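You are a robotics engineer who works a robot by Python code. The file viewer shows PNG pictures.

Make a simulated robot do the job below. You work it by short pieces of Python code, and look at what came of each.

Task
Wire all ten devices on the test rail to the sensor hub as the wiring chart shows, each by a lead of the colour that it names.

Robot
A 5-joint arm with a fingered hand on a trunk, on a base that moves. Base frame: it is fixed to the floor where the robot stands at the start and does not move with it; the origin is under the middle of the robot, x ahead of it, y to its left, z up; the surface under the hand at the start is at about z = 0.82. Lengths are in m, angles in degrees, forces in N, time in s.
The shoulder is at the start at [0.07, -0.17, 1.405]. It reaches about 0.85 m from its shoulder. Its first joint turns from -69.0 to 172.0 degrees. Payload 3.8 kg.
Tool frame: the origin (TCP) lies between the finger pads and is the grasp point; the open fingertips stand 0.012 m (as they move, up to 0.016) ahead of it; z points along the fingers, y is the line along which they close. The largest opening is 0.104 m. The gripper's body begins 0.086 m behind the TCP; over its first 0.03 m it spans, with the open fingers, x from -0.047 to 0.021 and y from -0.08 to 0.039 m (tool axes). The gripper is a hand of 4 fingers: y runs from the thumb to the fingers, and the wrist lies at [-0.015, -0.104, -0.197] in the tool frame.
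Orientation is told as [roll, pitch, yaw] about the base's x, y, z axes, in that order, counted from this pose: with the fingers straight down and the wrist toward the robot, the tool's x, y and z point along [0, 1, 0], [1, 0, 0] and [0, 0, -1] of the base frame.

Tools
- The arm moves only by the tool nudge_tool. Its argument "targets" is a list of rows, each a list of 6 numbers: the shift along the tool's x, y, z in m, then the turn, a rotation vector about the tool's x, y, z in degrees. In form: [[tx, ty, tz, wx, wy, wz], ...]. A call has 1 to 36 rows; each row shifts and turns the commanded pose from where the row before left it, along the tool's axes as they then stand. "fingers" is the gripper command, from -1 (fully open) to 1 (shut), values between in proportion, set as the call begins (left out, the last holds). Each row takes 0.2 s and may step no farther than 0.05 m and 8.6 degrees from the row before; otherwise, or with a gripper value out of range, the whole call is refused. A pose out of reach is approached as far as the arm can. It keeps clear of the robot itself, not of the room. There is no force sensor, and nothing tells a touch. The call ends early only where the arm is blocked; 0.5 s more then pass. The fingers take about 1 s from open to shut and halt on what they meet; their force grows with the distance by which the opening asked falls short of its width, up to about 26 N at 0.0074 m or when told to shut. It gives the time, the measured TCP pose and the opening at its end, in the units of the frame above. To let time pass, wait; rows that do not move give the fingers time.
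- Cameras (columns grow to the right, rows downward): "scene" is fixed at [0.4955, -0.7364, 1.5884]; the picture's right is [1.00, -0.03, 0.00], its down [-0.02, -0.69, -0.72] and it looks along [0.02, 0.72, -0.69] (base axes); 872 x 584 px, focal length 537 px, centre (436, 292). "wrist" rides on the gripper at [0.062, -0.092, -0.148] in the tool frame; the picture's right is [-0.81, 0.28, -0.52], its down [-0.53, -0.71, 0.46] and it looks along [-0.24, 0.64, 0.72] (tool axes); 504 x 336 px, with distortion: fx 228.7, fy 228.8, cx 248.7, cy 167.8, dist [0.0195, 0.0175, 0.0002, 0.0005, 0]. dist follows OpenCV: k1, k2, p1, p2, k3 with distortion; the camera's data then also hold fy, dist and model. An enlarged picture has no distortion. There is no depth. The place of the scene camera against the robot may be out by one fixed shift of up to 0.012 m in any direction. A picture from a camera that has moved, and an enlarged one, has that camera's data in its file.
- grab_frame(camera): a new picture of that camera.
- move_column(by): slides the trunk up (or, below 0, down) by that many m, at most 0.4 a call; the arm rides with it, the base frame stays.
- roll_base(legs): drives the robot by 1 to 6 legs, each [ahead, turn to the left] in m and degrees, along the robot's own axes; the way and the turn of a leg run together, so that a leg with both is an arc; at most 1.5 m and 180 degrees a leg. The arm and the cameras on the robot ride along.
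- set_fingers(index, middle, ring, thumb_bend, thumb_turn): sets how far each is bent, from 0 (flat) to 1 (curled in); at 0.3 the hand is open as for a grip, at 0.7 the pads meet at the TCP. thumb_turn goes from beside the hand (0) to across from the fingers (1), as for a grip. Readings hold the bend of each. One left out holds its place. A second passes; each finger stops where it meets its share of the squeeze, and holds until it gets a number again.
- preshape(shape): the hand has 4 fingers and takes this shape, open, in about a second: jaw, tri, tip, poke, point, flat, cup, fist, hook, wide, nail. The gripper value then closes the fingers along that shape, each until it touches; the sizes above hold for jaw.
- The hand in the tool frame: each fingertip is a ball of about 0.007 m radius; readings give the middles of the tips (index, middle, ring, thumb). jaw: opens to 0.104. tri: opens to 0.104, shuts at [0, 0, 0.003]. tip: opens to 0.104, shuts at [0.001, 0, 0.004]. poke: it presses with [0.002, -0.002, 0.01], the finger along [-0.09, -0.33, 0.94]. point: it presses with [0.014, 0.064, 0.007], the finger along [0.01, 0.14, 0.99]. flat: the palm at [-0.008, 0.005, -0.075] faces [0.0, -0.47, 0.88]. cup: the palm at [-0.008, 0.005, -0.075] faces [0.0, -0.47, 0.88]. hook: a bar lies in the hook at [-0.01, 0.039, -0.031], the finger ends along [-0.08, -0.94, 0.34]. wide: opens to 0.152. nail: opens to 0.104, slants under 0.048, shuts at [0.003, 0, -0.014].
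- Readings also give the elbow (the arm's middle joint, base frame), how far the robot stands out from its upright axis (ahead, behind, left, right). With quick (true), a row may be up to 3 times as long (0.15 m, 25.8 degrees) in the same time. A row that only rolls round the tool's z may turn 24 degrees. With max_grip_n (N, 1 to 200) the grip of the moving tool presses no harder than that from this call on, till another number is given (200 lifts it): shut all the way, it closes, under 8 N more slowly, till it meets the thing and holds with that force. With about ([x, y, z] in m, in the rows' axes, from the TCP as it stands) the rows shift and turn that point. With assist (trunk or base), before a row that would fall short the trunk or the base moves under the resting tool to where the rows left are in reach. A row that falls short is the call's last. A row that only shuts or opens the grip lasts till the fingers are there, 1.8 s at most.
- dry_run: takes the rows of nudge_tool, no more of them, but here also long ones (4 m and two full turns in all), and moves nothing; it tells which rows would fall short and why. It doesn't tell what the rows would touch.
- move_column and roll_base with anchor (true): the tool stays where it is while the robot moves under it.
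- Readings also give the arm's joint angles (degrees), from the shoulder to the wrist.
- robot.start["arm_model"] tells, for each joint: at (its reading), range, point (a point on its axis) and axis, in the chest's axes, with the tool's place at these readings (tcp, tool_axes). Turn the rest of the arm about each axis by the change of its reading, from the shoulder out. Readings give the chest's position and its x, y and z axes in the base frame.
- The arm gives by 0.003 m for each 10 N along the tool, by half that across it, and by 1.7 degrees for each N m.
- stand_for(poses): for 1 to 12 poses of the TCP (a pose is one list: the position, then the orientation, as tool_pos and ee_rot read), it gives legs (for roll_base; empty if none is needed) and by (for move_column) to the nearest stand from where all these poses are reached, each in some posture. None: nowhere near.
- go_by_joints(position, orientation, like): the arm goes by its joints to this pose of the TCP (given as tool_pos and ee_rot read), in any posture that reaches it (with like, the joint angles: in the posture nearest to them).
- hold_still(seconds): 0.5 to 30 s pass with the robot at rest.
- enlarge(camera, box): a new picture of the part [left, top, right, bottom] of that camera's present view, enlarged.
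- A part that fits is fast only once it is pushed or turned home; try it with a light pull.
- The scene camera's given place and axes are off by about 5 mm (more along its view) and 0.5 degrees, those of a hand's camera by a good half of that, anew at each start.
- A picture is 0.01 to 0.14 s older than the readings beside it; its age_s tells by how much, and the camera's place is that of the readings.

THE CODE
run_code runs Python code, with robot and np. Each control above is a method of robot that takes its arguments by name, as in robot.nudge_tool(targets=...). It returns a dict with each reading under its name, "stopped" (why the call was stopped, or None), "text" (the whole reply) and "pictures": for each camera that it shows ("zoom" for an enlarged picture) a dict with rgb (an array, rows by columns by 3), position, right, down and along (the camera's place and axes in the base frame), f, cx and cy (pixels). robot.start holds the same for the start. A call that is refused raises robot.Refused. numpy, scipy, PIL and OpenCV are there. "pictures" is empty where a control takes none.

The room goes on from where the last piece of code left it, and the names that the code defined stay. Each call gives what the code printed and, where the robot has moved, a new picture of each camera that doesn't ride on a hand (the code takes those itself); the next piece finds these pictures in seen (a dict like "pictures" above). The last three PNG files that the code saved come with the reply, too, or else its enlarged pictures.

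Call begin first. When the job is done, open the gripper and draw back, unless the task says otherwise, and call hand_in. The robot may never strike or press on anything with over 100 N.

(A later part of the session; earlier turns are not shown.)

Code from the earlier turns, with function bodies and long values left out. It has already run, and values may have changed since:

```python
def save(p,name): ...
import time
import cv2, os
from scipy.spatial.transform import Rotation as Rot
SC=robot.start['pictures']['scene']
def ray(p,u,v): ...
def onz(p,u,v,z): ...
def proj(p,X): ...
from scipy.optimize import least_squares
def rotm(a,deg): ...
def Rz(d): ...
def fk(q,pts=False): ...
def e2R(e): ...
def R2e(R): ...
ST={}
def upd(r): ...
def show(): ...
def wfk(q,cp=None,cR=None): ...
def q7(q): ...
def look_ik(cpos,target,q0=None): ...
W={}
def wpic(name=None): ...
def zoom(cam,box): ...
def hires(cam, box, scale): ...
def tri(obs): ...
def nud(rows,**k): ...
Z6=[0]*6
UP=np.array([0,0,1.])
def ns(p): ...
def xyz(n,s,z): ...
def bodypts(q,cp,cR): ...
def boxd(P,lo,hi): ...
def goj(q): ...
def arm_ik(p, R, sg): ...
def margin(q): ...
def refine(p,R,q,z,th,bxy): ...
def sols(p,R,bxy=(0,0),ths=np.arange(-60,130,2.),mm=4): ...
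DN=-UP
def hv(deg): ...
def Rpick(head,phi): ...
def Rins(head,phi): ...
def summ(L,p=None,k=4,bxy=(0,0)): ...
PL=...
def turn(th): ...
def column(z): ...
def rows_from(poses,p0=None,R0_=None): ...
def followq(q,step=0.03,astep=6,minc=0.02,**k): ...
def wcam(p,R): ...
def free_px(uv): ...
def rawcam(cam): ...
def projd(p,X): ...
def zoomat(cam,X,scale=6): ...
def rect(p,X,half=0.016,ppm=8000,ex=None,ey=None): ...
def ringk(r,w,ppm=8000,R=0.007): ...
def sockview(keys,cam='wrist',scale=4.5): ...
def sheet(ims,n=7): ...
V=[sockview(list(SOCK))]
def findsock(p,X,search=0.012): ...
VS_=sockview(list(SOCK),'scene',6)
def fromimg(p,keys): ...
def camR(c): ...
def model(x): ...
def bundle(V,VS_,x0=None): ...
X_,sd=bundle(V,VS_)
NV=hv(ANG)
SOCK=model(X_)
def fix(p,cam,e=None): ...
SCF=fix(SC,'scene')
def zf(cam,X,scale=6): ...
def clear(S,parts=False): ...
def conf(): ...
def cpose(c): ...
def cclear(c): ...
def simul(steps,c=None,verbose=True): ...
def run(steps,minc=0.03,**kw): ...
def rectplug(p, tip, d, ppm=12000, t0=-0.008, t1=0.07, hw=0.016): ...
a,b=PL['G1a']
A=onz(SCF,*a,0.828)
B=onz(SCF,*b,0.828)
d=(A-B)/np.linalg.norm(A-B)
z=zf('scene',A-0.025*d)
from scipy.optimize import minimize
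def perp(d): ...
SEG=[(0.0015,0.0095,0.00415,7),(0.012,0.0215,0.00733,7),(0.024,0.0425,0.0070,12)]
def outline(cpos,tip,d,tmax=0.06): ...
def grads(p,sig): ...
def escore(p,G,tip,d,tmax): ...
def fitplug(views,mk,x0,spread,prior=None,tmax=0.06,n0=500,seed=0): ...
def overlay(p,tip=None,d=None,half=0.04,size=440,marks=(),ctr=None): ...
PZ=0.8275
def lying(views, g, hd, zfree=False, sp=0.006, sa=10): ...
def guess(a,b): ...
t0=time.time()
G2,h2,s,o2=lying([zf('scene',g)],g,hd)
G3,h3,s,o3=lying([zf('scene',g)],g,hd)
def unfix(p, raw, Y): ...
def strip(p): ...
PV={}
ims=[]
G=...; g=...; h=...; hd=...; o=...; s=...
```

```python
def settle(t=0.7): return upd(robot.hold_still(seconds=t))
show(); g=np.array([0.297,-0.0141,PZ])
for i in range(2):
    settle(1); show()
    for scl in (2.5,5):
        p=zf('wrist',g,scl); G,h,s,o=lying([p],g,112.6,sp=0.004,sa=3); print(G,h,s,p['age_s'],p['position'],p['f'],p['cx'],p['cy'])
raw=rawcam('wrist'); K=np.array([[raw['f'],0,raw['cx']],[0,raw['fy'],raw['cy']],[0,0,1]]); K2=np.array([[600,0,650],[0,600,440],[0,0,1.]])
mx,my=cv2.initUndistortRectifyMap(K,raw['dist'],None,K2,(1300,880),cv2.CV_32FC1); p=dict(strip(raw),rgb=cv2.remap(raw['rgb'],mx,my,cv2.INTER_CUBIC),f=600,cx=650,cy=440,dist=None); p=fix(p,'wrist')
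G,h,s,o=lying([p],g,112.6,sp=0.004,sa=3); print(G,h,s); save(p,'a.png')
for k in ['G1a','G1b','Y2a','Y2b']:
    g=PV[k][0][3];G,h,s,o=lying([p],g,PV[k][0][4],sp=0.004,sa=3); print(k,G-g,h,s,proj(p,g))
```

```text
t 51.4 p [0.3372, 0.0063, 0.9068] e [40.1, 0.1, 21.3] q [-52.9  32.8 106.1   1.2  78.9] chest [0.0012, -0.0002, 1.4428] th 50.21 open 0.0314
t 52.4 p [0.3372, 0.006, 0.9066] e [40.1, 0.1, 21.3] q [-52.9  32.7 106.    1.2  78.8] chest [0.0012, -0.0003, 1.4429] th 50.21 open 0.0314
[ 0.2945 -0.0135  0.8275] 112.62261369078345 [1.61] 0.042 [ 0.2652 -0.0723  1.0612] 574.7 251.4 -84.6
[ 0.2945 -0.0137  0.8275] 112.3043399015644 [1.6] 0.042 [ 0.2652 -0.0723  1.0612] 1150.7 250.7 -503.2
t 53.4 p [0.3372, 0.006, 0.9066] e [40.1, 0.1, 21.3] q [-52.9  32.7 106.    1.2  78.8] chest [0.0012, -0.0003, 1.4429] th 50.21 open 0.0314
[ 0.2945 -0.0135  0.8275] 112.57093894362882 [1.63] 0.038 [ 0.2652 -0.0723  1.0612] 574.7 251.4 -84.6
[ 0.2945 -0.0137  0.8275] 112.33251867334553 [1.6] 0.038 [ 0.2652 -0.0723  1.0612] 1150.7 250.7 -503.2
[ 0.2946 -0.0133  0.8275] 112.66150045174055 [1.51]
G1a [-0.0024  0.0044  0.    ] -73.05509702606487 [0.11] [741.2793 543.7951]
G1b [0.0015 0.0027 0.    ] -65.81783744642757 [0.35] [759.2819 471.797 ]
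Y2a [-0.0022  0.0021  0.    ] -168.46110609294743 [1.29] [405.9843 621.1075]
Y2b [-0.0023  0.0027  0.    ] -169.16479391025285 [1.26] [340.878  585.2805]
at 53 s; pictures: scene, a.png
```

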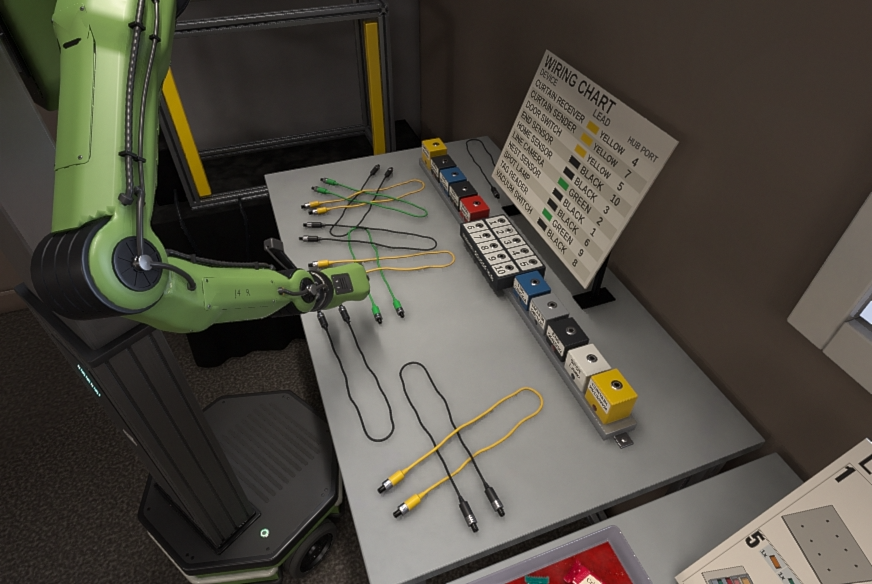

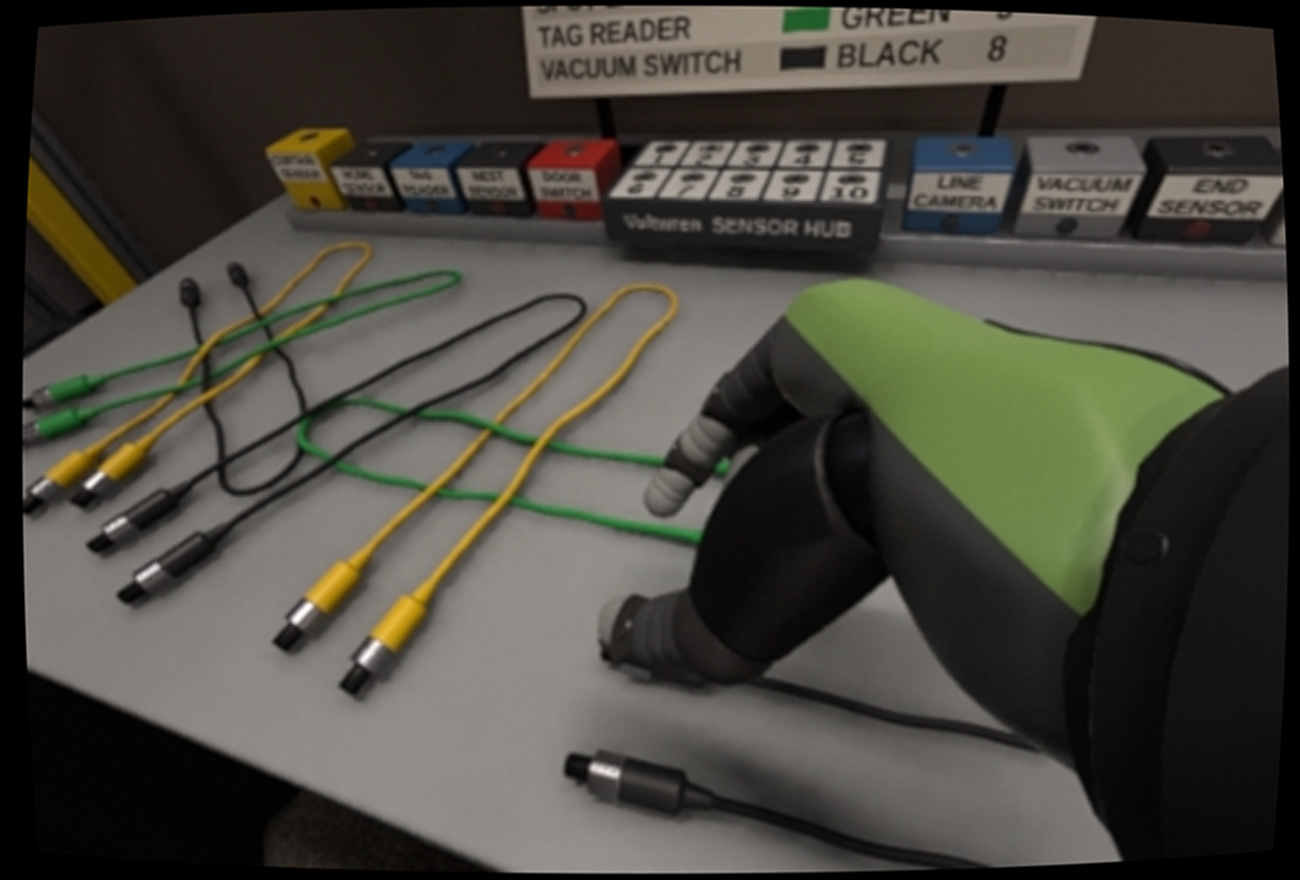

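```python
V[7]=sockview(list(SOCK)); print([(o['k'],round(o['sc'],2)) for o in V[7]])
for k in ['Y2a','Y2b','K3a','K3b']:
    g,hd=PV[k][0][3:5]; raw=zoomat('wrist',g,4); p=fix(raw,'wrist'); G,h,s,o=lying([p],g,hd,sp=0.005,sa=3); print(k,G-g,h-hd,s); PV[k].append((7,raw,p,G,h,s[0]))
PV['Y2b']=[e for e in PV['Y2b'] if e[0]!=-1]
PK=[k for k in PV if len(PV[k])>1]
V2=[list(v) for v in V]; VS2=list(VS_)
for k in PK:
    for vi,raw,p,G,h,s in PV[k]:
        o=dict(k=k,Y=unfix(p,raw,G+0.011*hv(h)),sc=1,cam=strip(raw),sig=0.0004)
        (VS2 if vi<0 else V2[vi]).append(o)
def bundle2(V,VS_,stand,sb=(0.004,0.01),verbose=True):
    nv=len(V); nb=max(stand)+1; o1=31+6*nv; o2=o1+3*nb
    def res(x,verbose=False):
        M=model(x); out=[]; w=x[19:25]; s=x[25:31]; B=x[o1:o2].reshape(-1,3)
        for i,k in enumerate(PK): M[k]=np.r_[x[o2+1+2*i:o2+3+2*i],x[o2]]
        for vi,v in enumerate(V+[VS_]):
            e=(w+x[31+6*vi:37+6*vi]) if vi<nv else s; E=Rot.from_rotvec(e[3:]).as_matrix().T
            b=B[stand[vi]] if vi<nv else np.zeros(3); RBb=Rz(-np.degrees(b[2]))
            for o in v:
                if o['sc']<0.5: continue
                c=o['cam']
                if 'Rc' not in o: o['Rc']=camR(c); o['d']=o['Rc'].T@(o['Y']-c['position'])
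                Rc,d=o['Rc'],o['d']; X=RBb@(M[o['k']]-np.r_[b[:2],0])
                Xc=E@(Rc.T@(X-c['position'])-e[:3])
                r=(Xc[:2]/Xc[2]-d[:2]/d[2])*d[2]/o.get('sig',0.00012); out.append(r)
                if verbose and np.abs(r).max()>2.5: print(vi,o['k'],r*o.get('sig',0.00012)*1000)
        pv=x[31:o1].reshape(-1,6)/np.array([0.0004]*3+[0.0012]*3); pb=B/np.array([sb[0],sb[0],sb[1]]); pb[0]=B[0]/1e-5
        return np.r_[np.ravel(out),pv.ravel(),pb.ravel(),w/np.array([0.004]*3+[0.008]*3),s/np.array([0.012]*3+[0.012]*3)]
    x=np.r_[X_[:31],np.zeros(6*nv+3*nb),PZ,np.ravel([(PV[k][0][3]+0.011*hv(PV[k][0][4]))[:2] for k in PK])]
    s=least_squares(res,x,x_scale=np.r_[0.1,np.full(len(x)-1,0.001)],loss='soft_l1',f_scale=2); res(s.x,True); x=s.x
    sd=np.sqrt(np.diag(np.linalg.pinv(s.jac.T@s.jac)))
    print('cost',s.cost,x[:19],'\nwrist',x[19:25],sd[19:25],'\nscene',x[25:31],'\nviews',x[31:o1].reshape(-1,6),'\nbase',x[o1:o2].reshape(-1,3),'pz',x[o2],sd[o2]); return x
stand=[1,1,1,1,1,0,1,2]
Xa=bundle2(V2,VS2,stand); Xb=bundle2(V2,VS2,stand,sb=(1e-5,1e-5))
```

```text
[('1', 0.57), ('6', 0.4), ('2', 0.48), ('7', 0.4), ('3', 0.61), ('8', 0.45), ('4', 0.64), ('9', 0.48), ('5', 0.64), ('10', 0.48), ('ES', 0.68), ('VS', 0.7), ('LC', 0.35), ('DS', 0.27), ('NS', 0.44), ('TR', 0.39), ('HS', 0.32), ('CS', 0.3)]
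Y2a [-0.0024  0.0009  0.    ] -0.20864565006363023 [1.83]
Y2b [-0.0024  0.0012  0.    ] -0.15386881154140042 [1.89]
K3a [-0.0013 -0.0015  0.    ] -0.24966301887542386 [1.81]
K3b [-0.0012 -0.001   0.    ] 1.740642628573255 [1.82]
cost 21.834671509015674 [18.6096  0.6882 -0.0537  0.8729  0.038   0.054   0.6827  0.068   0.1431  0.8967  0.8847  0.8849  0.8849  0.8849  0.885   0.885   0.8851  0.8851  0.8972] 
wrist [-0.0023  0.0007 -0.0025  0.0007  0.0011  0.0011] [0.0004 0.0003 0.0006 0.0008 0.0007 0.0009] 
scene [-0.0042 -0.0026 -0.0002  0.0013  0.0046 -0.0018] 
views [[-0.0001 -0.0001 -0.0001  0.     -0.0002 -0.0002]
 [ 0.0001 -0.0002  0.0004  0.0012  0.0009 -0.0008]
 [-0.0005 -0.0002 -0.0001 -0.     -0.0005  0.0014]
 [ 0.0001  0.0003 -0.0003 -0.0007 -0.0005  0.0002]
 [ 0.0002 -0.0001  0.0001  0.0004  0.0006 -0.0002]
 [ 0.     -0.0001 -0.0006  0.0002 -0.0011  0.0003]
 [ 0.0001  0.0002  0.0003 -0.0014  0.0005 -0.0001]
 [ 0.      0.0002  0.0002  0.0002  0.0003 -0.0003]] 
base [[-0.     -0.      0.    ]
 [ 0.0003 -0.      0.0002]
 [ 0.0019  0.0006  0.0008]] pz 0.8271054270265598 0.0007160497252051757
cost 26.76993690245436 [18.6074  0.688  -0.0536  0.8726  0.038   0.054   0.6825  0.0681  0.1432  0.8965  0.8845  0.8846  0.8847  0.8847  0.8847  0.8847  0.8848  0.8848  0.8969] 
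wrist [-0.0023  0.0005 -0.0025  0.0006  0.0009  0.0009] [0.0003 0.0003 0.0005 0.0008 0.0007 0.0008] 
scene [-0.0048 -0.0024 -0.001   0.0012  0.0048 -0.0019] 
views [[-0.0002 -0.     -0.0003 -0.0002 -0.0004 -0.0002]
 [ 0.0001 -0.0002  0.0003  0.0013  0.0007 -0.0007]
 [-0.0005 -0.0001 -0.0001 -0.0001 -0.0004  0.0014]
 [-0.      0.0004 -0.0004 -0.0006 -0.0003  0.0001]
 [ 0.0002 -0.0001  0.0001  0.0005  0.0009 -0.0001]
 [ 0.0002  0.0002 -0.0009 -0.0003 -0.0008  0.0004]
 [-0.      0.0002  0.0003 -0.0013  0.0001 -0.0001]
 [ 0.0001 -0.0003  0.0013  0.0008  0.0003 -0.0007]] 
base [[-0. -0. -0.]
 [-0. -0.  0.]
 [ 0.  0.  0.]] pz 0.8266281013062141 0.0006592471187103628
at 53 s; pictures: 161_zoom.png, 162_zoom.png, 163_zoom.png
```

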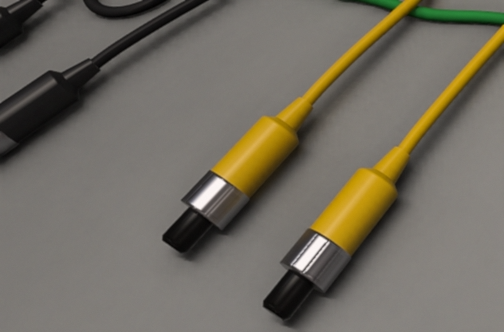

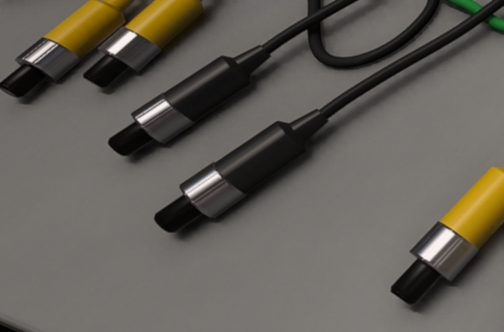

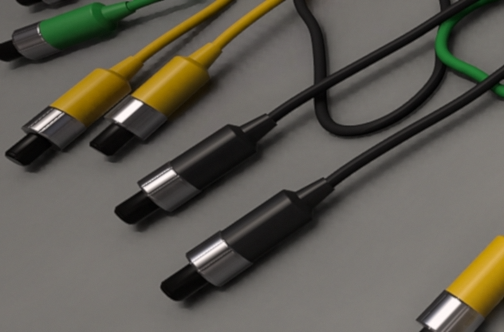

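```python
X_=Xa[:31]; ANG=X_[0]; NV=hv(ANG); SV=hv(ANG+90); SOCK=model(X_); CORR={'wrist':X_[19:25].copy(),'scene':X_[25:31].copy()}; SCF=fix(SC,'scene'); PZ=0.8271
for dz in (0.002,0.005,0.01,0.02,0.04):
    print(dz,robot.dry_run(targets=[list(ST['R'].T@(DN*dz))+[0,0,0]])['text'][:230])
PIN=np.array([0.0005,0,0.0035])
def solve(p,R,q=None):
    q=ST['q'] if q is None else q
    q,z,e=refine(p,R,q,ST['cp'][2],ST['th'],ST['cp'][:2]); assert e<1e-3,e
    return q,z
def tips(): 
    return ST['p']+np.array(ST['r']['fingertips'])[[0,3]]@ST['R'].T
G=np.array([0.3355,0.0033,PZ]);hd=112.5; Rg=Rpick(hd,50)
q,z=solve(G-Rg@PIN+UP*0.08,Rg); print(q,z)
run([('q',q),('z',z-0.06)],minc=0.012); settle()
p=zf('wrist',G,3); G1,h,s,o=lying([p],G,hd,sp=0.004,sa=3); print(G1,h,s,tips())
save(np.hstack([overlay(p,G1+0.033*hv(h),hv(h),half=0.06,size=660,marks=[tips()])]),'a.png')
```

```text
0.002 every row is in reach
fingertips at the last pose, as now bent (base frame): [[0.358, 0.016, 0.902], [0.347, -0.03, 0.935], [0.351, -0.048, 0.931], [0.314, -0.001, 0.903]]
0.005 every row is in reach
fingertips at the last pose, as now bent (base frame): [[0.358, 0.016, 0.899], [0.347, -0.03, 0.932], [0.351, -0.048, 0.928], [0.314, -0.001, 0.9]]
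0.01 would fall short: row 1 (row 1: the arm can't take that pose from this posture; short by 0.007 m and 0.0 degrees; no clear posture reaches the last pose from here; with assist the robot looks for a place from which the rows are in
0.02 would fall short: row 1 (row 1: the arm can't take that pose from this posture; short by 0.017 m and 0.0 degrees; no clear posture reaches the last pose from here; with assist the robot looks for a place from which the rows are in
0.04 would fall short: row 1 (row 1: the arm can't take that pose from this posture; short by 0.037 m and 0.0 degrees; no clear posture reaches the last pose from here; it does with the base 0.1 m ahead and 0.0 to the left; it does wit
[-53.7953  33.8033 105.9523   2.3599  78.9148] 1.4435850378431516
t 55.5 p [0.3377, 0.0009, 0.8504] e [40.1, -0.2, 22.6] q [-53.5  33.8 105.6   2.7  78.8] chest [-0.0001, -0.0005, 1.3862] th 50.21 open 0.0314
[0.3383 0.0026 0.8271] 112.252347483723 [1.56] [[ 0.3573  0.0114  0.8467]
 [ 0.3141 -0.0074  0.8478]]
at 56 s; pictures: scene, a.png
```

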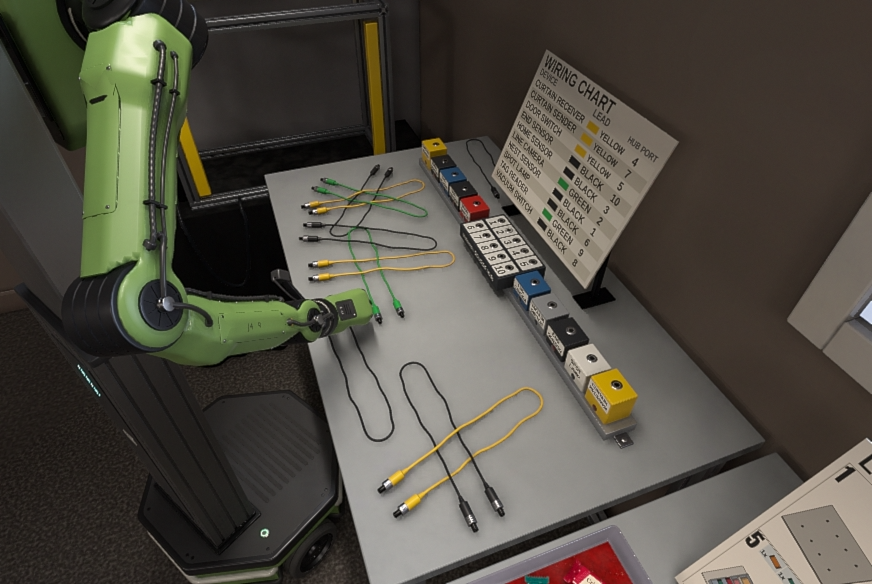

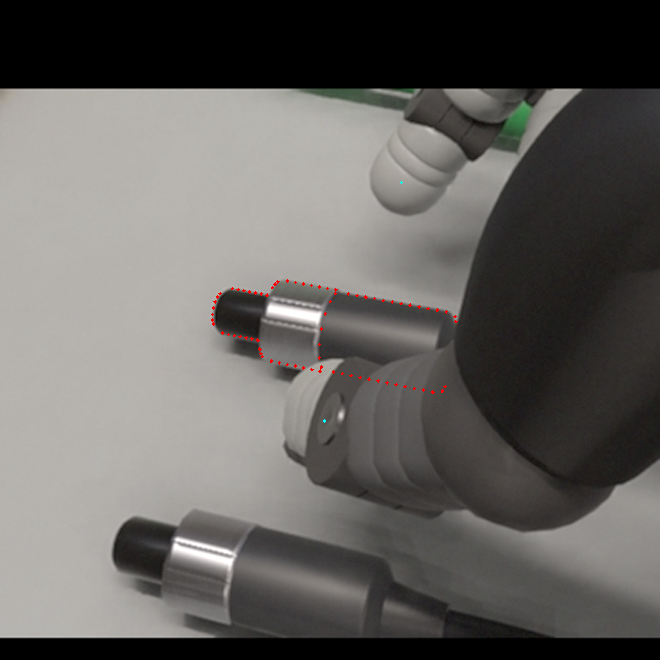

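```python
G1,h,s,o=lying([p],G1,h,zfree=True,sp=0.002,sa=2); print(G1,h,s)
def small(dp,dR=None):
    # small shift by the arm (joint-feasible part) and the column; relative, so free of reading noise
    p0,R0_=wfk(ST['q']); R1=R0_ if dR is None else dR@R0_
    q,z=solve(p0+dp,R1); dz=z-ST['cp'][2]
    rows=rows_from([wfk(q)],p0,R0_)
    return rows,dz,q
def shift(dp,dR=None,**k):
    rows,dz,q=small(np.array(dp,float),dR)
    if dz>0.0002: upd(robot.move_column(by=float(dz)))
    if np.abs(rows[0][:3]).max()>1e-4 or np.abs(rows[0][3:]).max()>0.05: nud(rows,**k)
    if dz<-0.0002: upd(robot.move_column(by=float(dz)))
    return dz
def col(d): return upd(robot.move_column(by=float(d)))
dp=G1-(ST['p']+ST['R']@PIN); print(dp, small(dp*[1,1,0]))
shift(dp*[1,1,0]); col(dp[2]+0.005); settle(); show()
p=zf('wrist',G1,3); G2,h,s,o=lying([p],G1,h,zfree=True,sp=0.003,sa=2); print(G2,h,s,G2-(ST['p']+ST['R']@PIN))
save(np.hstack([overlay(p,G2+0.033*hv(h),hv(h),half=0.05,size=660,marks=[tips()]),overlay(zf('scene',G2,4),ctr=G2,half=0.09,size=660)]),'a.png')
```

```text
[0.3401 0.0054 0.8225] 112.56040036136196 [1.66]
[ 0.0035  0.0024 -0.0253] ([array([ 0.002 ,  0.0041, -0.0009,  0.0004,  0.0128,  0.0004])], np.float64(-0.001979360154983345), array([-53.314 ,  34.2947, 105.9627,   2.1101,  79.328 ]))
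t 58.9 p [0.3406, 0.0028, 0.8314] e [40.2, -0.4, 22.5] q [-53.2  34.3 105.8   2.3  79.4] chest [-0.0015, 0.0002, 1.3645] th 50.21 open 0.0284
[0.3379 0.0084 0.8225] 112.9682403566087 [1.92] [-0.0017  0.0031 -0.0065]
at 59 s; pictures: scene, a.png
```

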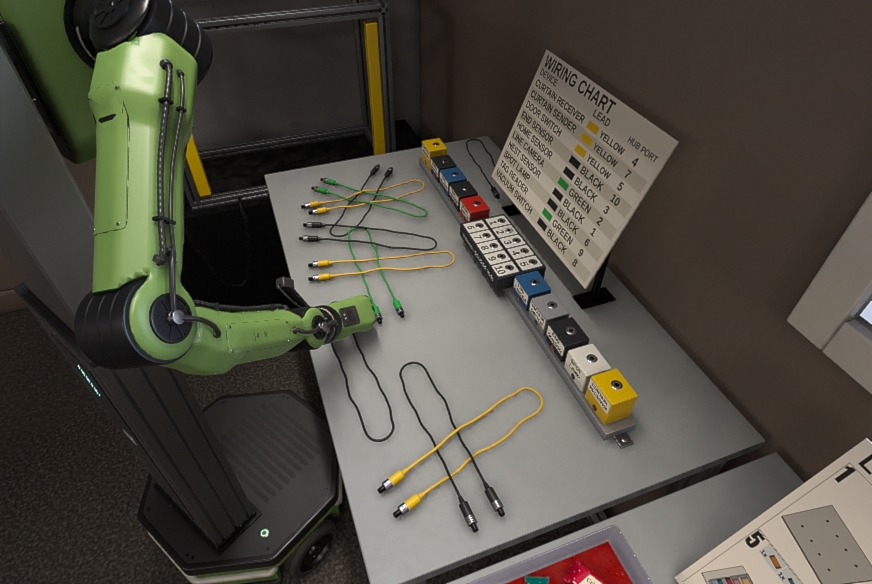

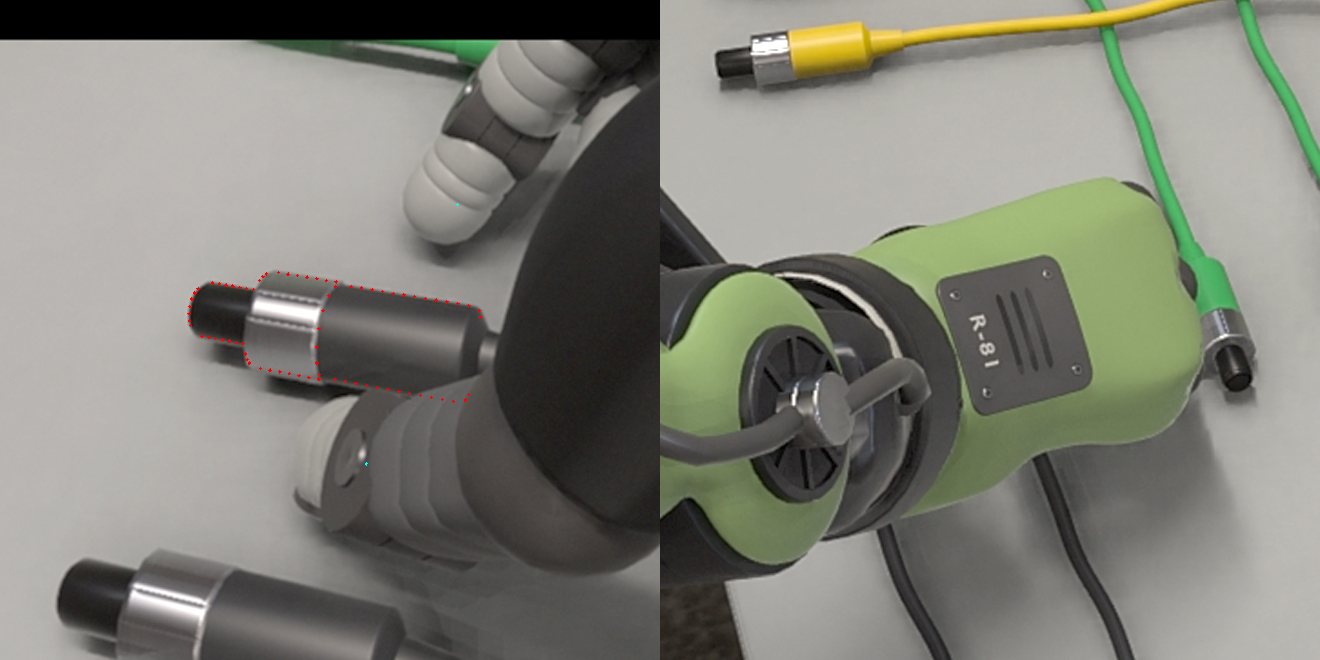

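```python
p=zf('wrist',G2+0.01*hv(h),5); o_,d_=p['position'],G2-p['position']; Gz=o_+d_*(PZ-o_[2])/d_[2]
a=rectplug(p,Gz+0.0325*hv(h),hv(h),ppm=24000,t0=-0.004,t1=0.056,hw=0.011)
g,hd=PV['Y1a'][0][3:5]; b=rectplug(zf('scene',g),g+0.033*hv(hd),hv(hd),ppm=24000,t0=-0.004,t1=0.056,hw=0.011)
save(np.vstack([a,b]),'a.png'); print(ST['r']['fingertips'],np.linalg.norm(d_))
```

```text
[[-0.0003, 0.0223, 0.0043], [-0.0086, -0.0045, -0.0464], [-0.0244, -0.0073, -0.0556], [0.001, -0.0231, 0.0038]] 0.1955135424879202
at 59 s; pictures: a.png
```

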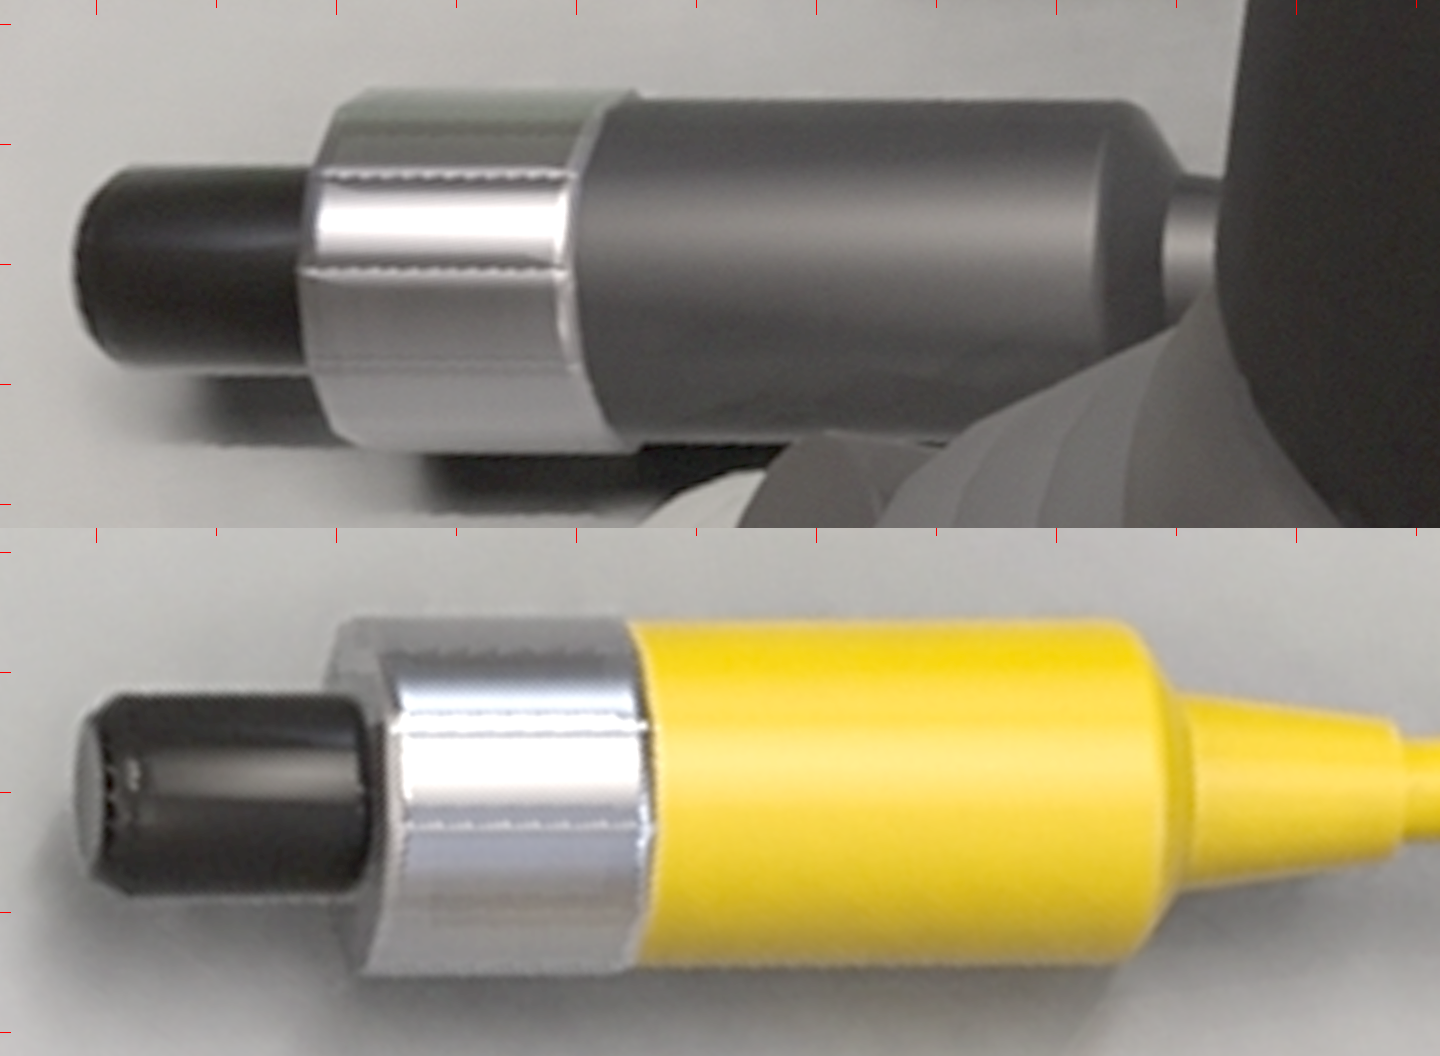

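```python
SEG=[(0.002,0.0095,0.00417,7),(0.012,0.0215,0.00748,7),(0.024,0.042,0.00717,12)]
def outline(cpos,tip,d,tmax=0.06):
    v=cpos-(tip-0.02*d); v/=np.linalg.norm(v); e=np.cross(d,v); sn=np.linalg.norm(e); e/=sn; f=np.cross(e,d); cs=v@d
    P=[];T=[];Wt=[]
    for si,(a,b,r,n) in enumerate(SEG):
        if si==0 and cs<0: b=min(b,0.011-0.0062*(-cs)/sn-0.0005)
        t=np.linspace(a,b,n); t=t[t<=tmax]
        if b<a or not len(t): continue
        for s in(1,-1): P.append(tip-t[:,None]*d+s*r*e);T.append(np.tile(d,(len(t),1)));Wt.append(np.ones(len(t)))
    def arc(t,r,side,angs,w=1):
        a=np.radians(np.array(angs,float))[:,None]
        P.append(tip-t*d+r*(np.sin(a)*e+side*np.cos(a)*f));T.append(np.cos(a)*e-side*np.sin(a)*f);Wt.append(np.full(len(a),w))
    side=-1 if cs>0 else 1
    if abs(cs)<0.75: arc(0,0.0033,side,np.linspace(-60,60,7),1.3)
    else: arc(0.0013,0.00417,side,np.linspace(-60,60,7),1.3)
    arc(0.0109,0.0073,side,[-70,-60,-50,50,60,70],1)
    if tmax>0.0225: arc(0.0226,0.0072,1,np.linspace(-65,65,7),0.8)
    if tmax>0.045 and abs(cs)>0.4: arc(0.043,0.00717,-side,[-70,-55,55,70],0.8)
    return np.vstack(P),np.vstack(T),np.concatenate(Wt)
G2,h,s,o=lying([p],Gz,h,zfree=True,sp=0.002,sa=2); print(G2,h,s,G2-(ST['p']+ST['R']@PIN))
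G2,h,s,o=lying([p],np.r_[Gz[:2],0.8262],h,sp=0.002,sa=2); dp=G2-(ST['p']+ST['R']@PIN); print(G2,h,s,dp)
shift(dp+UP*0.0008); settle(); show()
r=nud([Z6],fingers=1,max_grip_n=8); settle(); show(); print(ST['r']['fingertips'])
r=nud([Z6]*3,fingers=1,max_grip_n=200); settle(); show(); print(ST['r']['fingertips'])
p=zf('wrist',G2,4); save(overlay(p,G2+0.033*hv(h),hv(h),half=0.04,size=600,marks=[tips()]),'a.png')
```

```text
[0.3386 0.0098 0.8203] 113.06571055949387 [1.88] [-0.001   0.0045 -0.0087]
[0.3362 0.0056 0.8262] 112.19372052335375 [1.82] [-0.0034  0.0004 -0.0028]
t 60.9 p [0.337, 0.0046, 0.8312] e [40.3, -0.2, 22.6] q [-53.5  34.1 106.6   1.9  79.2] chest [0.0009, -0.0008, 1.3628] th 50.21 open 0.0322
t 62.3 p [0.3387, 0.0081, 0.8328] e [40.5, -0.9, 22.6] q [-53.1  33.4 106.2   2.5  78.4] chest [-0.0, -0.0004, 1.3617] th 50.21 open 0.0063
[[0.0004, 0.0109, 0.0053], [-0.0086, -0.0045, -0.0464], [-0.0248, -0.007, -0.0563], [0.0021, -0.0153, 0.0027]]
t 64.0 p [0.3366, 0.0078, 0.8315] e [40.5, -0.7, 22.7] q [-53.3  33.5 106.2   2.4  78.6] chest [-0.0009, 0.0009, 1.3626] th 50.21 open 0.0056
[[0.0012, 0.0086, 0.0038], [-0.0086, -0.0027, -0.0577], [-0.0256, -0.0032, -0.0653], [0.0022, -0.0134, 0.0025]]
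at 64 s; pictures: scene, a.png
```

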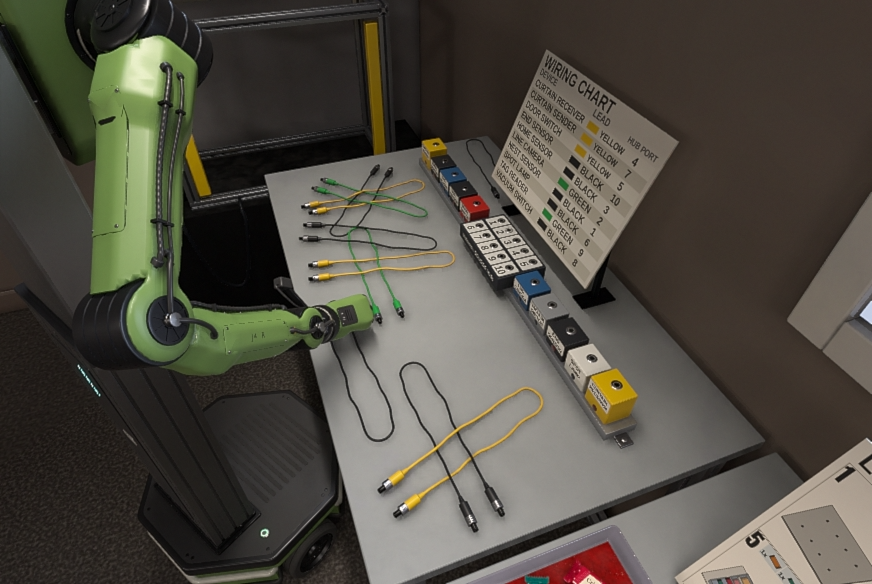

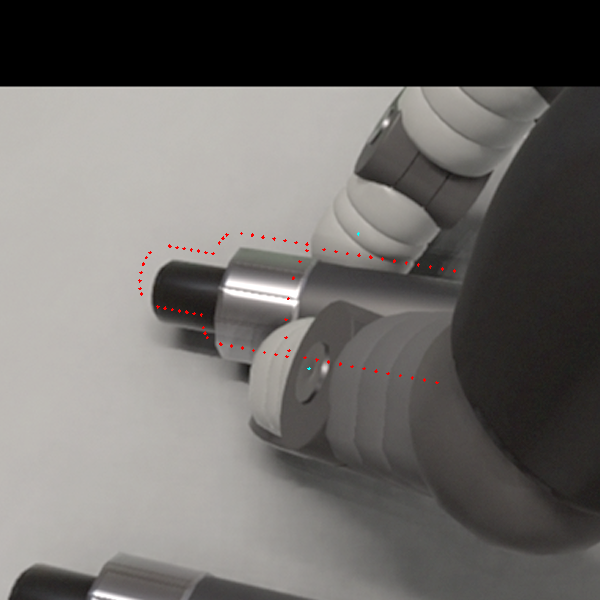

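```python
col(0.008);col(0.025); settle(); show(); print(ST['r']['fingertips'])
c=ST['p']+ST['R']@np.array([0.008,0,0.008])
p=zf('wrist',c,4); save(overlay(p,ctr=c,half=0.04,size=600,marks=[tips()]),'a.png')
```

```text
t 66.7 p [0.3376, 0.0049, 0.8609] e [40.0, -0.2, 22.6] q [-53.5  33.9 106.2   2.   78.9] chest [0.0002, -0.0001, 1.3948] th 50.21 open 0.0075
[[0.0012, 0.0088, 0.0044], [-0.0079, -0.0022, -0.0586], [-0.0248, -0.0043, -0.065], [0.001, -0.016, 0.0028]]
at 67 s; pictures: scene, a.png
```

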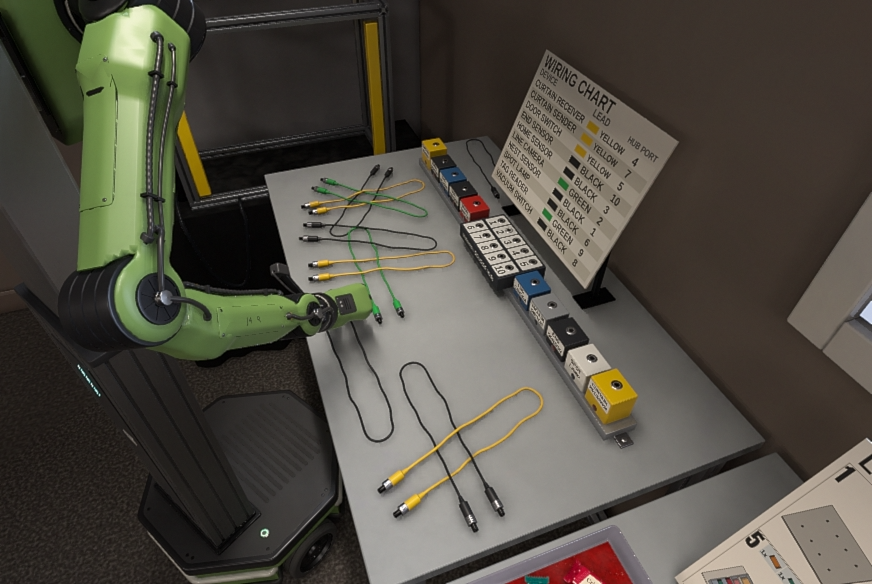

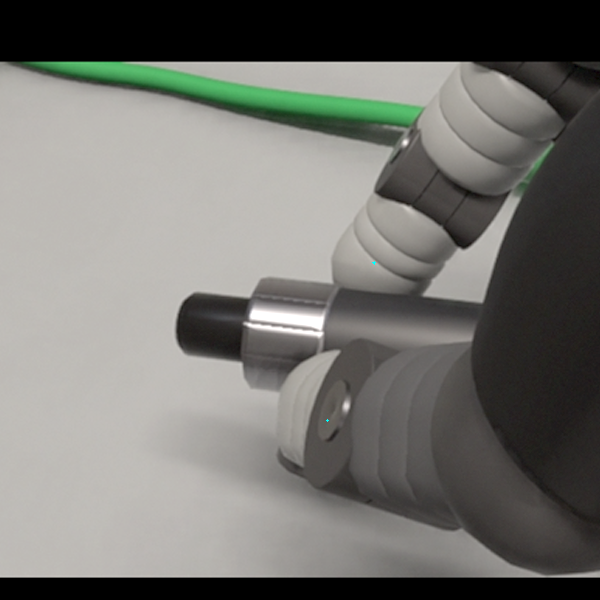

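```python
def hand_mk(x):
    # x: axis point (x,y,z in tool frame) as [along, across, y], phi, yaw
    t,w,y,phi,psi=x; s,c=np.sin(np.radians(phi)),np.cos(np.radians(phi))
    d=np.array([s*np.cos(np.radians(psi)),np.sin(np.radians(psi)),c*np.cos(np.radians(psi))])
    return PIN+w*np.array([-c,0,s])+np.array([0,y,0])+t*d,d
def fit_hand(x0=None,scene=False,spread=(0.004,0.003,0.001,8,3),size=440):
    ft=np.array(ST['r']['fingertips']); ym=(ft[0,1]+ft[3,1])/2
    x0=np.array([0.033,0,ym,50,0.]) if x0 is None else np.array(x0,float)
    def mk(x): a,d=hand_mk(x); return ST['p']+ST['R']@a,ST['R']@d
    tip,d=mk(x0); views=[zf('wrist',tip-0.012*d,5)]
    if scene: views.append(zf('scene',tip-0.012*d,6))
    pr=lambda x:0.01*(((x[2]-ym)/0.001)**2+(x[4]/3)**2)
    x,s=fitplug(views,mk,x0,spread,prior=pr,tmax=0.03)
    return x,s,[overlay(p,*mk(x),half=0.035,size=size) for p in views],views
HX,s,o,_=fit_hand(); print(HX,s,hand_mk(HX))
def ins_pose(k,head,HX,dz):
    # tool pose that puts the pin's tip dz above socket k, the plug upright
    a,d=hand_mk(HX); R=Rins(ANG+head,HX[3]); w=R@d; ax=np.cross(w,DN); R=Rot.from_rotvec(ax/max(np.linalg.norm(ax),1e-9)*np.arccos(np.clip(w@DN,-1,1))).as_matrix()@R
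    return SOCK[k]+UP*dz-R@a,R
p,R=ins_pose('ES',-25,HX,0.0); L=sols(p,R,ST['cp'][:2],ths=[ST['th']]); summ(L); th,z,q,_=L[0]; q,z=solve(p,R,q)
steps=[('z',1.46),('q',q),('z',z+0.04)]; simul(steps); run(steps,step=0.02,astep=4); settle()
HX2,s,o2,vw=fit_hand(HX,spread=(0.003,0.003,0.001,15,4)); print(HX2,s,ST['r']['fingertips'])
c=ST['p']
save(np.hstack(o+o2+[overlay(zf('scene',c,4),ctr=c,half=0.08),overlay(zf('wrist',c,2),ctr=c,half=0.08)]),'a.png')
```

```text
[ 0.0252  0.002  -0.0031 46.2074 -0.7629] [1.49] (array([ 0.0173, -0.0034,  0.0223]), array([ 0.7218, -0.0133,  0.692 ]))
   th 50 z 1.343 [-30.  69.  75.   6.  15.] g 1.66 arm clear 0.126
   z 1.46 -> nsz [ 0.321 -0.104  0.927] minclear 0.037
   q [-30.211  69.27   74.547   6.48   15.156] -> nsz [ 0.68  -0.328  1.03 ] minclear 0.074
   z 1.383 -> nsz [ 0.68  -0.328  0.953] minclear 0.058
t 75.5 p [0.7519, -0.0933, 0.955] e [-46.4, -0.7, 83.5] q [-30.2  69.4  74.9   6.   15.2] chest [-0.0, 0.0, 1.383] th 50.21 open 0.0065
[ 0.0288  0.0025 -0.0018 48.0882  2.539 ] [0.97] [[0.0023, 0.0097, 0.0053], [-0.0079, -0.0022, -0.0586], [-0.0248, -0.0043, -0.065], [0.0034, -0.0136, 0.0033]]
at 76 s; pictures: scene, a.png
```

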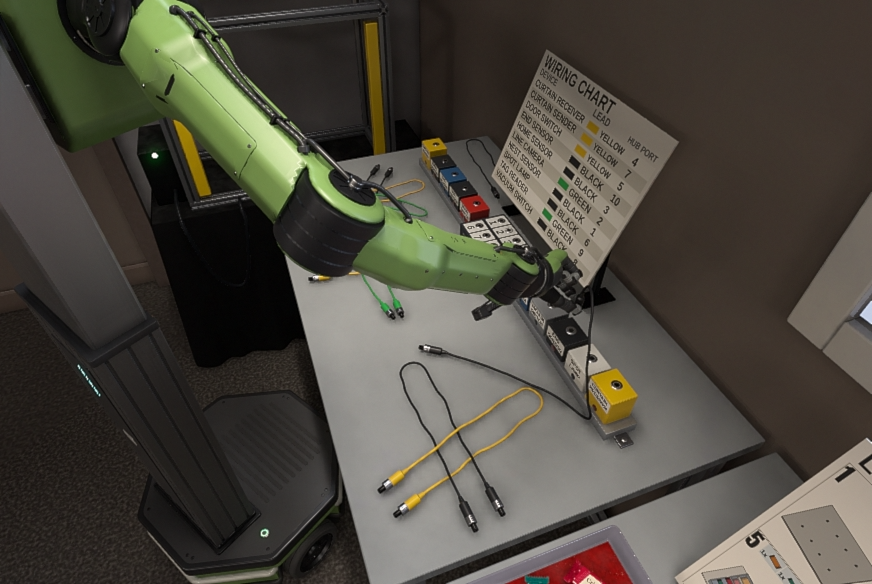

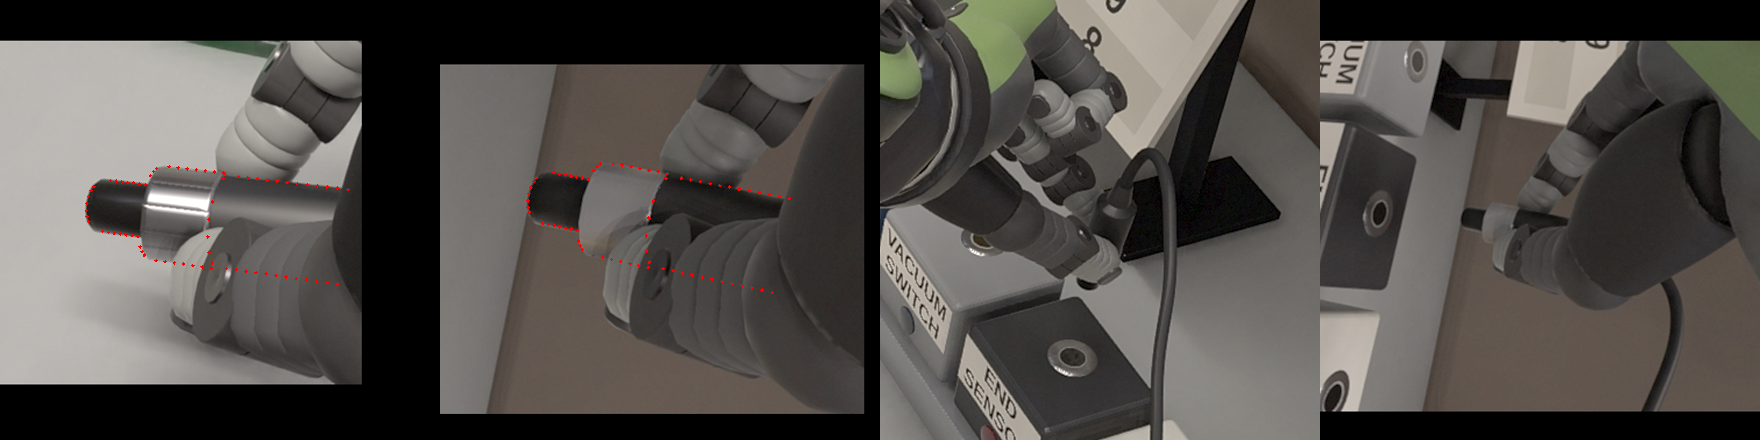

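```python
def localize(keys,verbose=True,minsc=0.42):
    obs=[];Zs=[];c=wcam(ST['p'],ST['R'])
    for k in keys:
        X=SOCK[k]
        if (X-c['position'])@c['along']<0.05: continue
        u,v=proj(c,X)
        if not(8<u<496 and 8<v<328): continue
        z=None
        for zz in Zs:
            u,v=proj(zz,X);h,w=zz['rgb'].shape[:2]
            if 55<u<w-55 and 55<v<h-55: z=zz
        if z is None: z=zf('wrist',X,5);Zs.append(z)
        Y,sc,o=findsock(z,X,search=0.008); cv2.putText(o,'%s %.2f'%(k,sc),(2,16),0,0.6,(0,255,0),1); obs.append((k,Y,sc,o,z['position']))
    good=[o for o in obs if o[2]>minsc]
    def f(x):
        out=[x[:3]/0.0015,x[3:]/0.002]; E=Rot.from_rotvec(x[3:]).as_matrix()
        for k,Y,sc,o,c0 in good:
            d=E@(Y-c0);d/=np.linalg.norm(d); out.append(np.cross(SOCK[k]-c0-x[:3],d)/0.00012)
        return np.concatenate(out)
    s=least_squares(f,np.zeros(6),x_scale=0.001,loss='soft_l1',f_scale=2); r=f(s.x)[6:].reshape(-1,3)
    if verbose: print('loc mm',np.round(s.x[:3]*1000,1),'deg',np.round(np.degrees(s.x[3:]),2),[(o[0],round(o[2],2),round(float(np.linalg.norm(e))*0.12,2)) for o,e in zip(good,r)],'weak',[(o[0],round(o[2],2)) for o in obs if o[2]<=minsc])
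    c0=obs[0][4] if obs else c['position']; E=Rot.from_rotvec(s.x[3:]).as_matrix()
    return dict(t=c0+s.x[:3]-E@c0,E=E,ims=[o[3] for o in obs],n=len(good))
def applyloc(p,Lc):
    o=dict(p); o['position']=Lc['E']@p['position']+Lc['t']
    for k in('right','down','along'): o[k]=Lc['E']@p[k]
    return o
OCC=None
def occluders(p,R):
    ft=np.array(ST['r']['fingertips']); S=[]
    for a,b,r0,r1 in [(ft[3]+[0,0,0.002],ft[3]+[0,-0.011,-0.022],0.0088,0.0115),(ft[3]+[0,-0.011,-0.022],np.array([0,-0.038,-0.05]),0.0115,0.014),(np.array([0,-0.034,-0.062]),np.array([-0.002,-0.03,-0.09]),0.020,0.024),(ft[0],ft[0]+[0,0.01,-0.025],0.007,0.009)]:
        for t in np.linspace(0,1,4): S.append(np.r_[p+R@(a+(b-a)*t),r0+(r1-r0)*t])
    return np.array(S)
def visible(cpos,P,S):
    d=P-cpos; L=np.linalg.norm(d,axis=1); d=d/L[:,None]; w=S[:,:3]-cpos; t=d@w.T; dist2=(w*w).sum(1)[None]-t*t
    return ~((dist2<S[:,3][None]**2)&(t<L[:,None]-0.001)).any(1)
_outline0=outline
def outline(cpos,tip,d,tmax=0.06):
    P,T,w=_outline0(cpos,tip,d,tmax)
    if tmax>0.055:
        v=cpos-(tip-0.05*d); e=np.cross(d,v); sn=np.linalg.norm(e)/np.linalg.norm(v); e/=np.linalg.norm(e)
        t=np.linspace(0.0475,0.0535,4); r=0.004-(t-0.0453)*0.145
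        P=np.vstack([P]+[tip-t[:,None]*d+s*r[:,None]*e for s in(1,-1)]); T=np.vstack([T]+[np.tile(d+s*0.145*e,(4,1)) for s in(1,-1)]); w=np.r_[w,np.ones(8)]
    if OCC is not None:
        m=visible(cpos,P,OCC); return P[m],T[m],w[m]
    return P,T,w
def fit_both(HX,Lc,scene=True,spread=(0.003,0.003,0.0015,8,4),size=520,n0=500):
    global OCC
    pt,Rt=Lc['E']@ST['p']+Lc['t'],Lc['E']@ST['R']; ft=np.array(ST['r']['fingertips']); ym=(ft[0,1]+ft[3,1])/2
    def mk(x): a,d=hand_mk(x); return pt+Rt@a,Rt@d
    tip,d=mk(HX); views=[applyloc(zf('wrist',tip-0.015*d,4.5),Lc)]
    if scene: views.append(zf('scene',tip-0.02*d,6))
    OCC=occluders(pt,Rt)
    try:
        pr=lambda x:0.005*(((x[2]-ym)/0.0015)**2+(x[4]/4)**2)
        x,s=fitplug(views,mk,HX,spread,prior=pr,n0=n0); ims=[overlay(p,*mk(x),half=0.04,size=size) for p in views]
    finally: OCC=None
    return x,s,ims,mk(x),views
def near(k,n=6): return sorted(SOCK,key=lambda j:np.linalg.norm(SOCK[j]-SOCK[k]))[:n]
Lc=localize(near('ES'))
HX,s,o,(tip,d),vw=fit_both(HX2,Lc); print(HX,s,'tip-sock',ns(tip-SOCK['ES'])*1000,'tilt',np.degrees(ns(d)[:2]))
save(np.hstack(o+[cv2.resize(sheet(Lc['ims'],2),None,fx=1,fy=1)[:520] if False else np.zeros((520,2,3),np.uint8)]),'a.png'); save(sheet(Lc['ims'],6),'b.png')
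```

```text
loc mm [-1.2  0.7 -1.6] deg [0.01 0.04 0.01] [('ES', 0.93, 0.04), ('VS', 0.53, 0.01), ('SL', 1.13, 0.04), ('LC', 0.75, 0.03), ('10', 0.77, 0.02)] weak []
[ 0.0287  0.0025 -0.002  49.5715  1.9761] [0.96, 0.86] tip-sock [ 1.2656  3.3533 36.3955] tilt [-1.7654  3.788 ]
at 76 s; pictures: a.png, b.png
```

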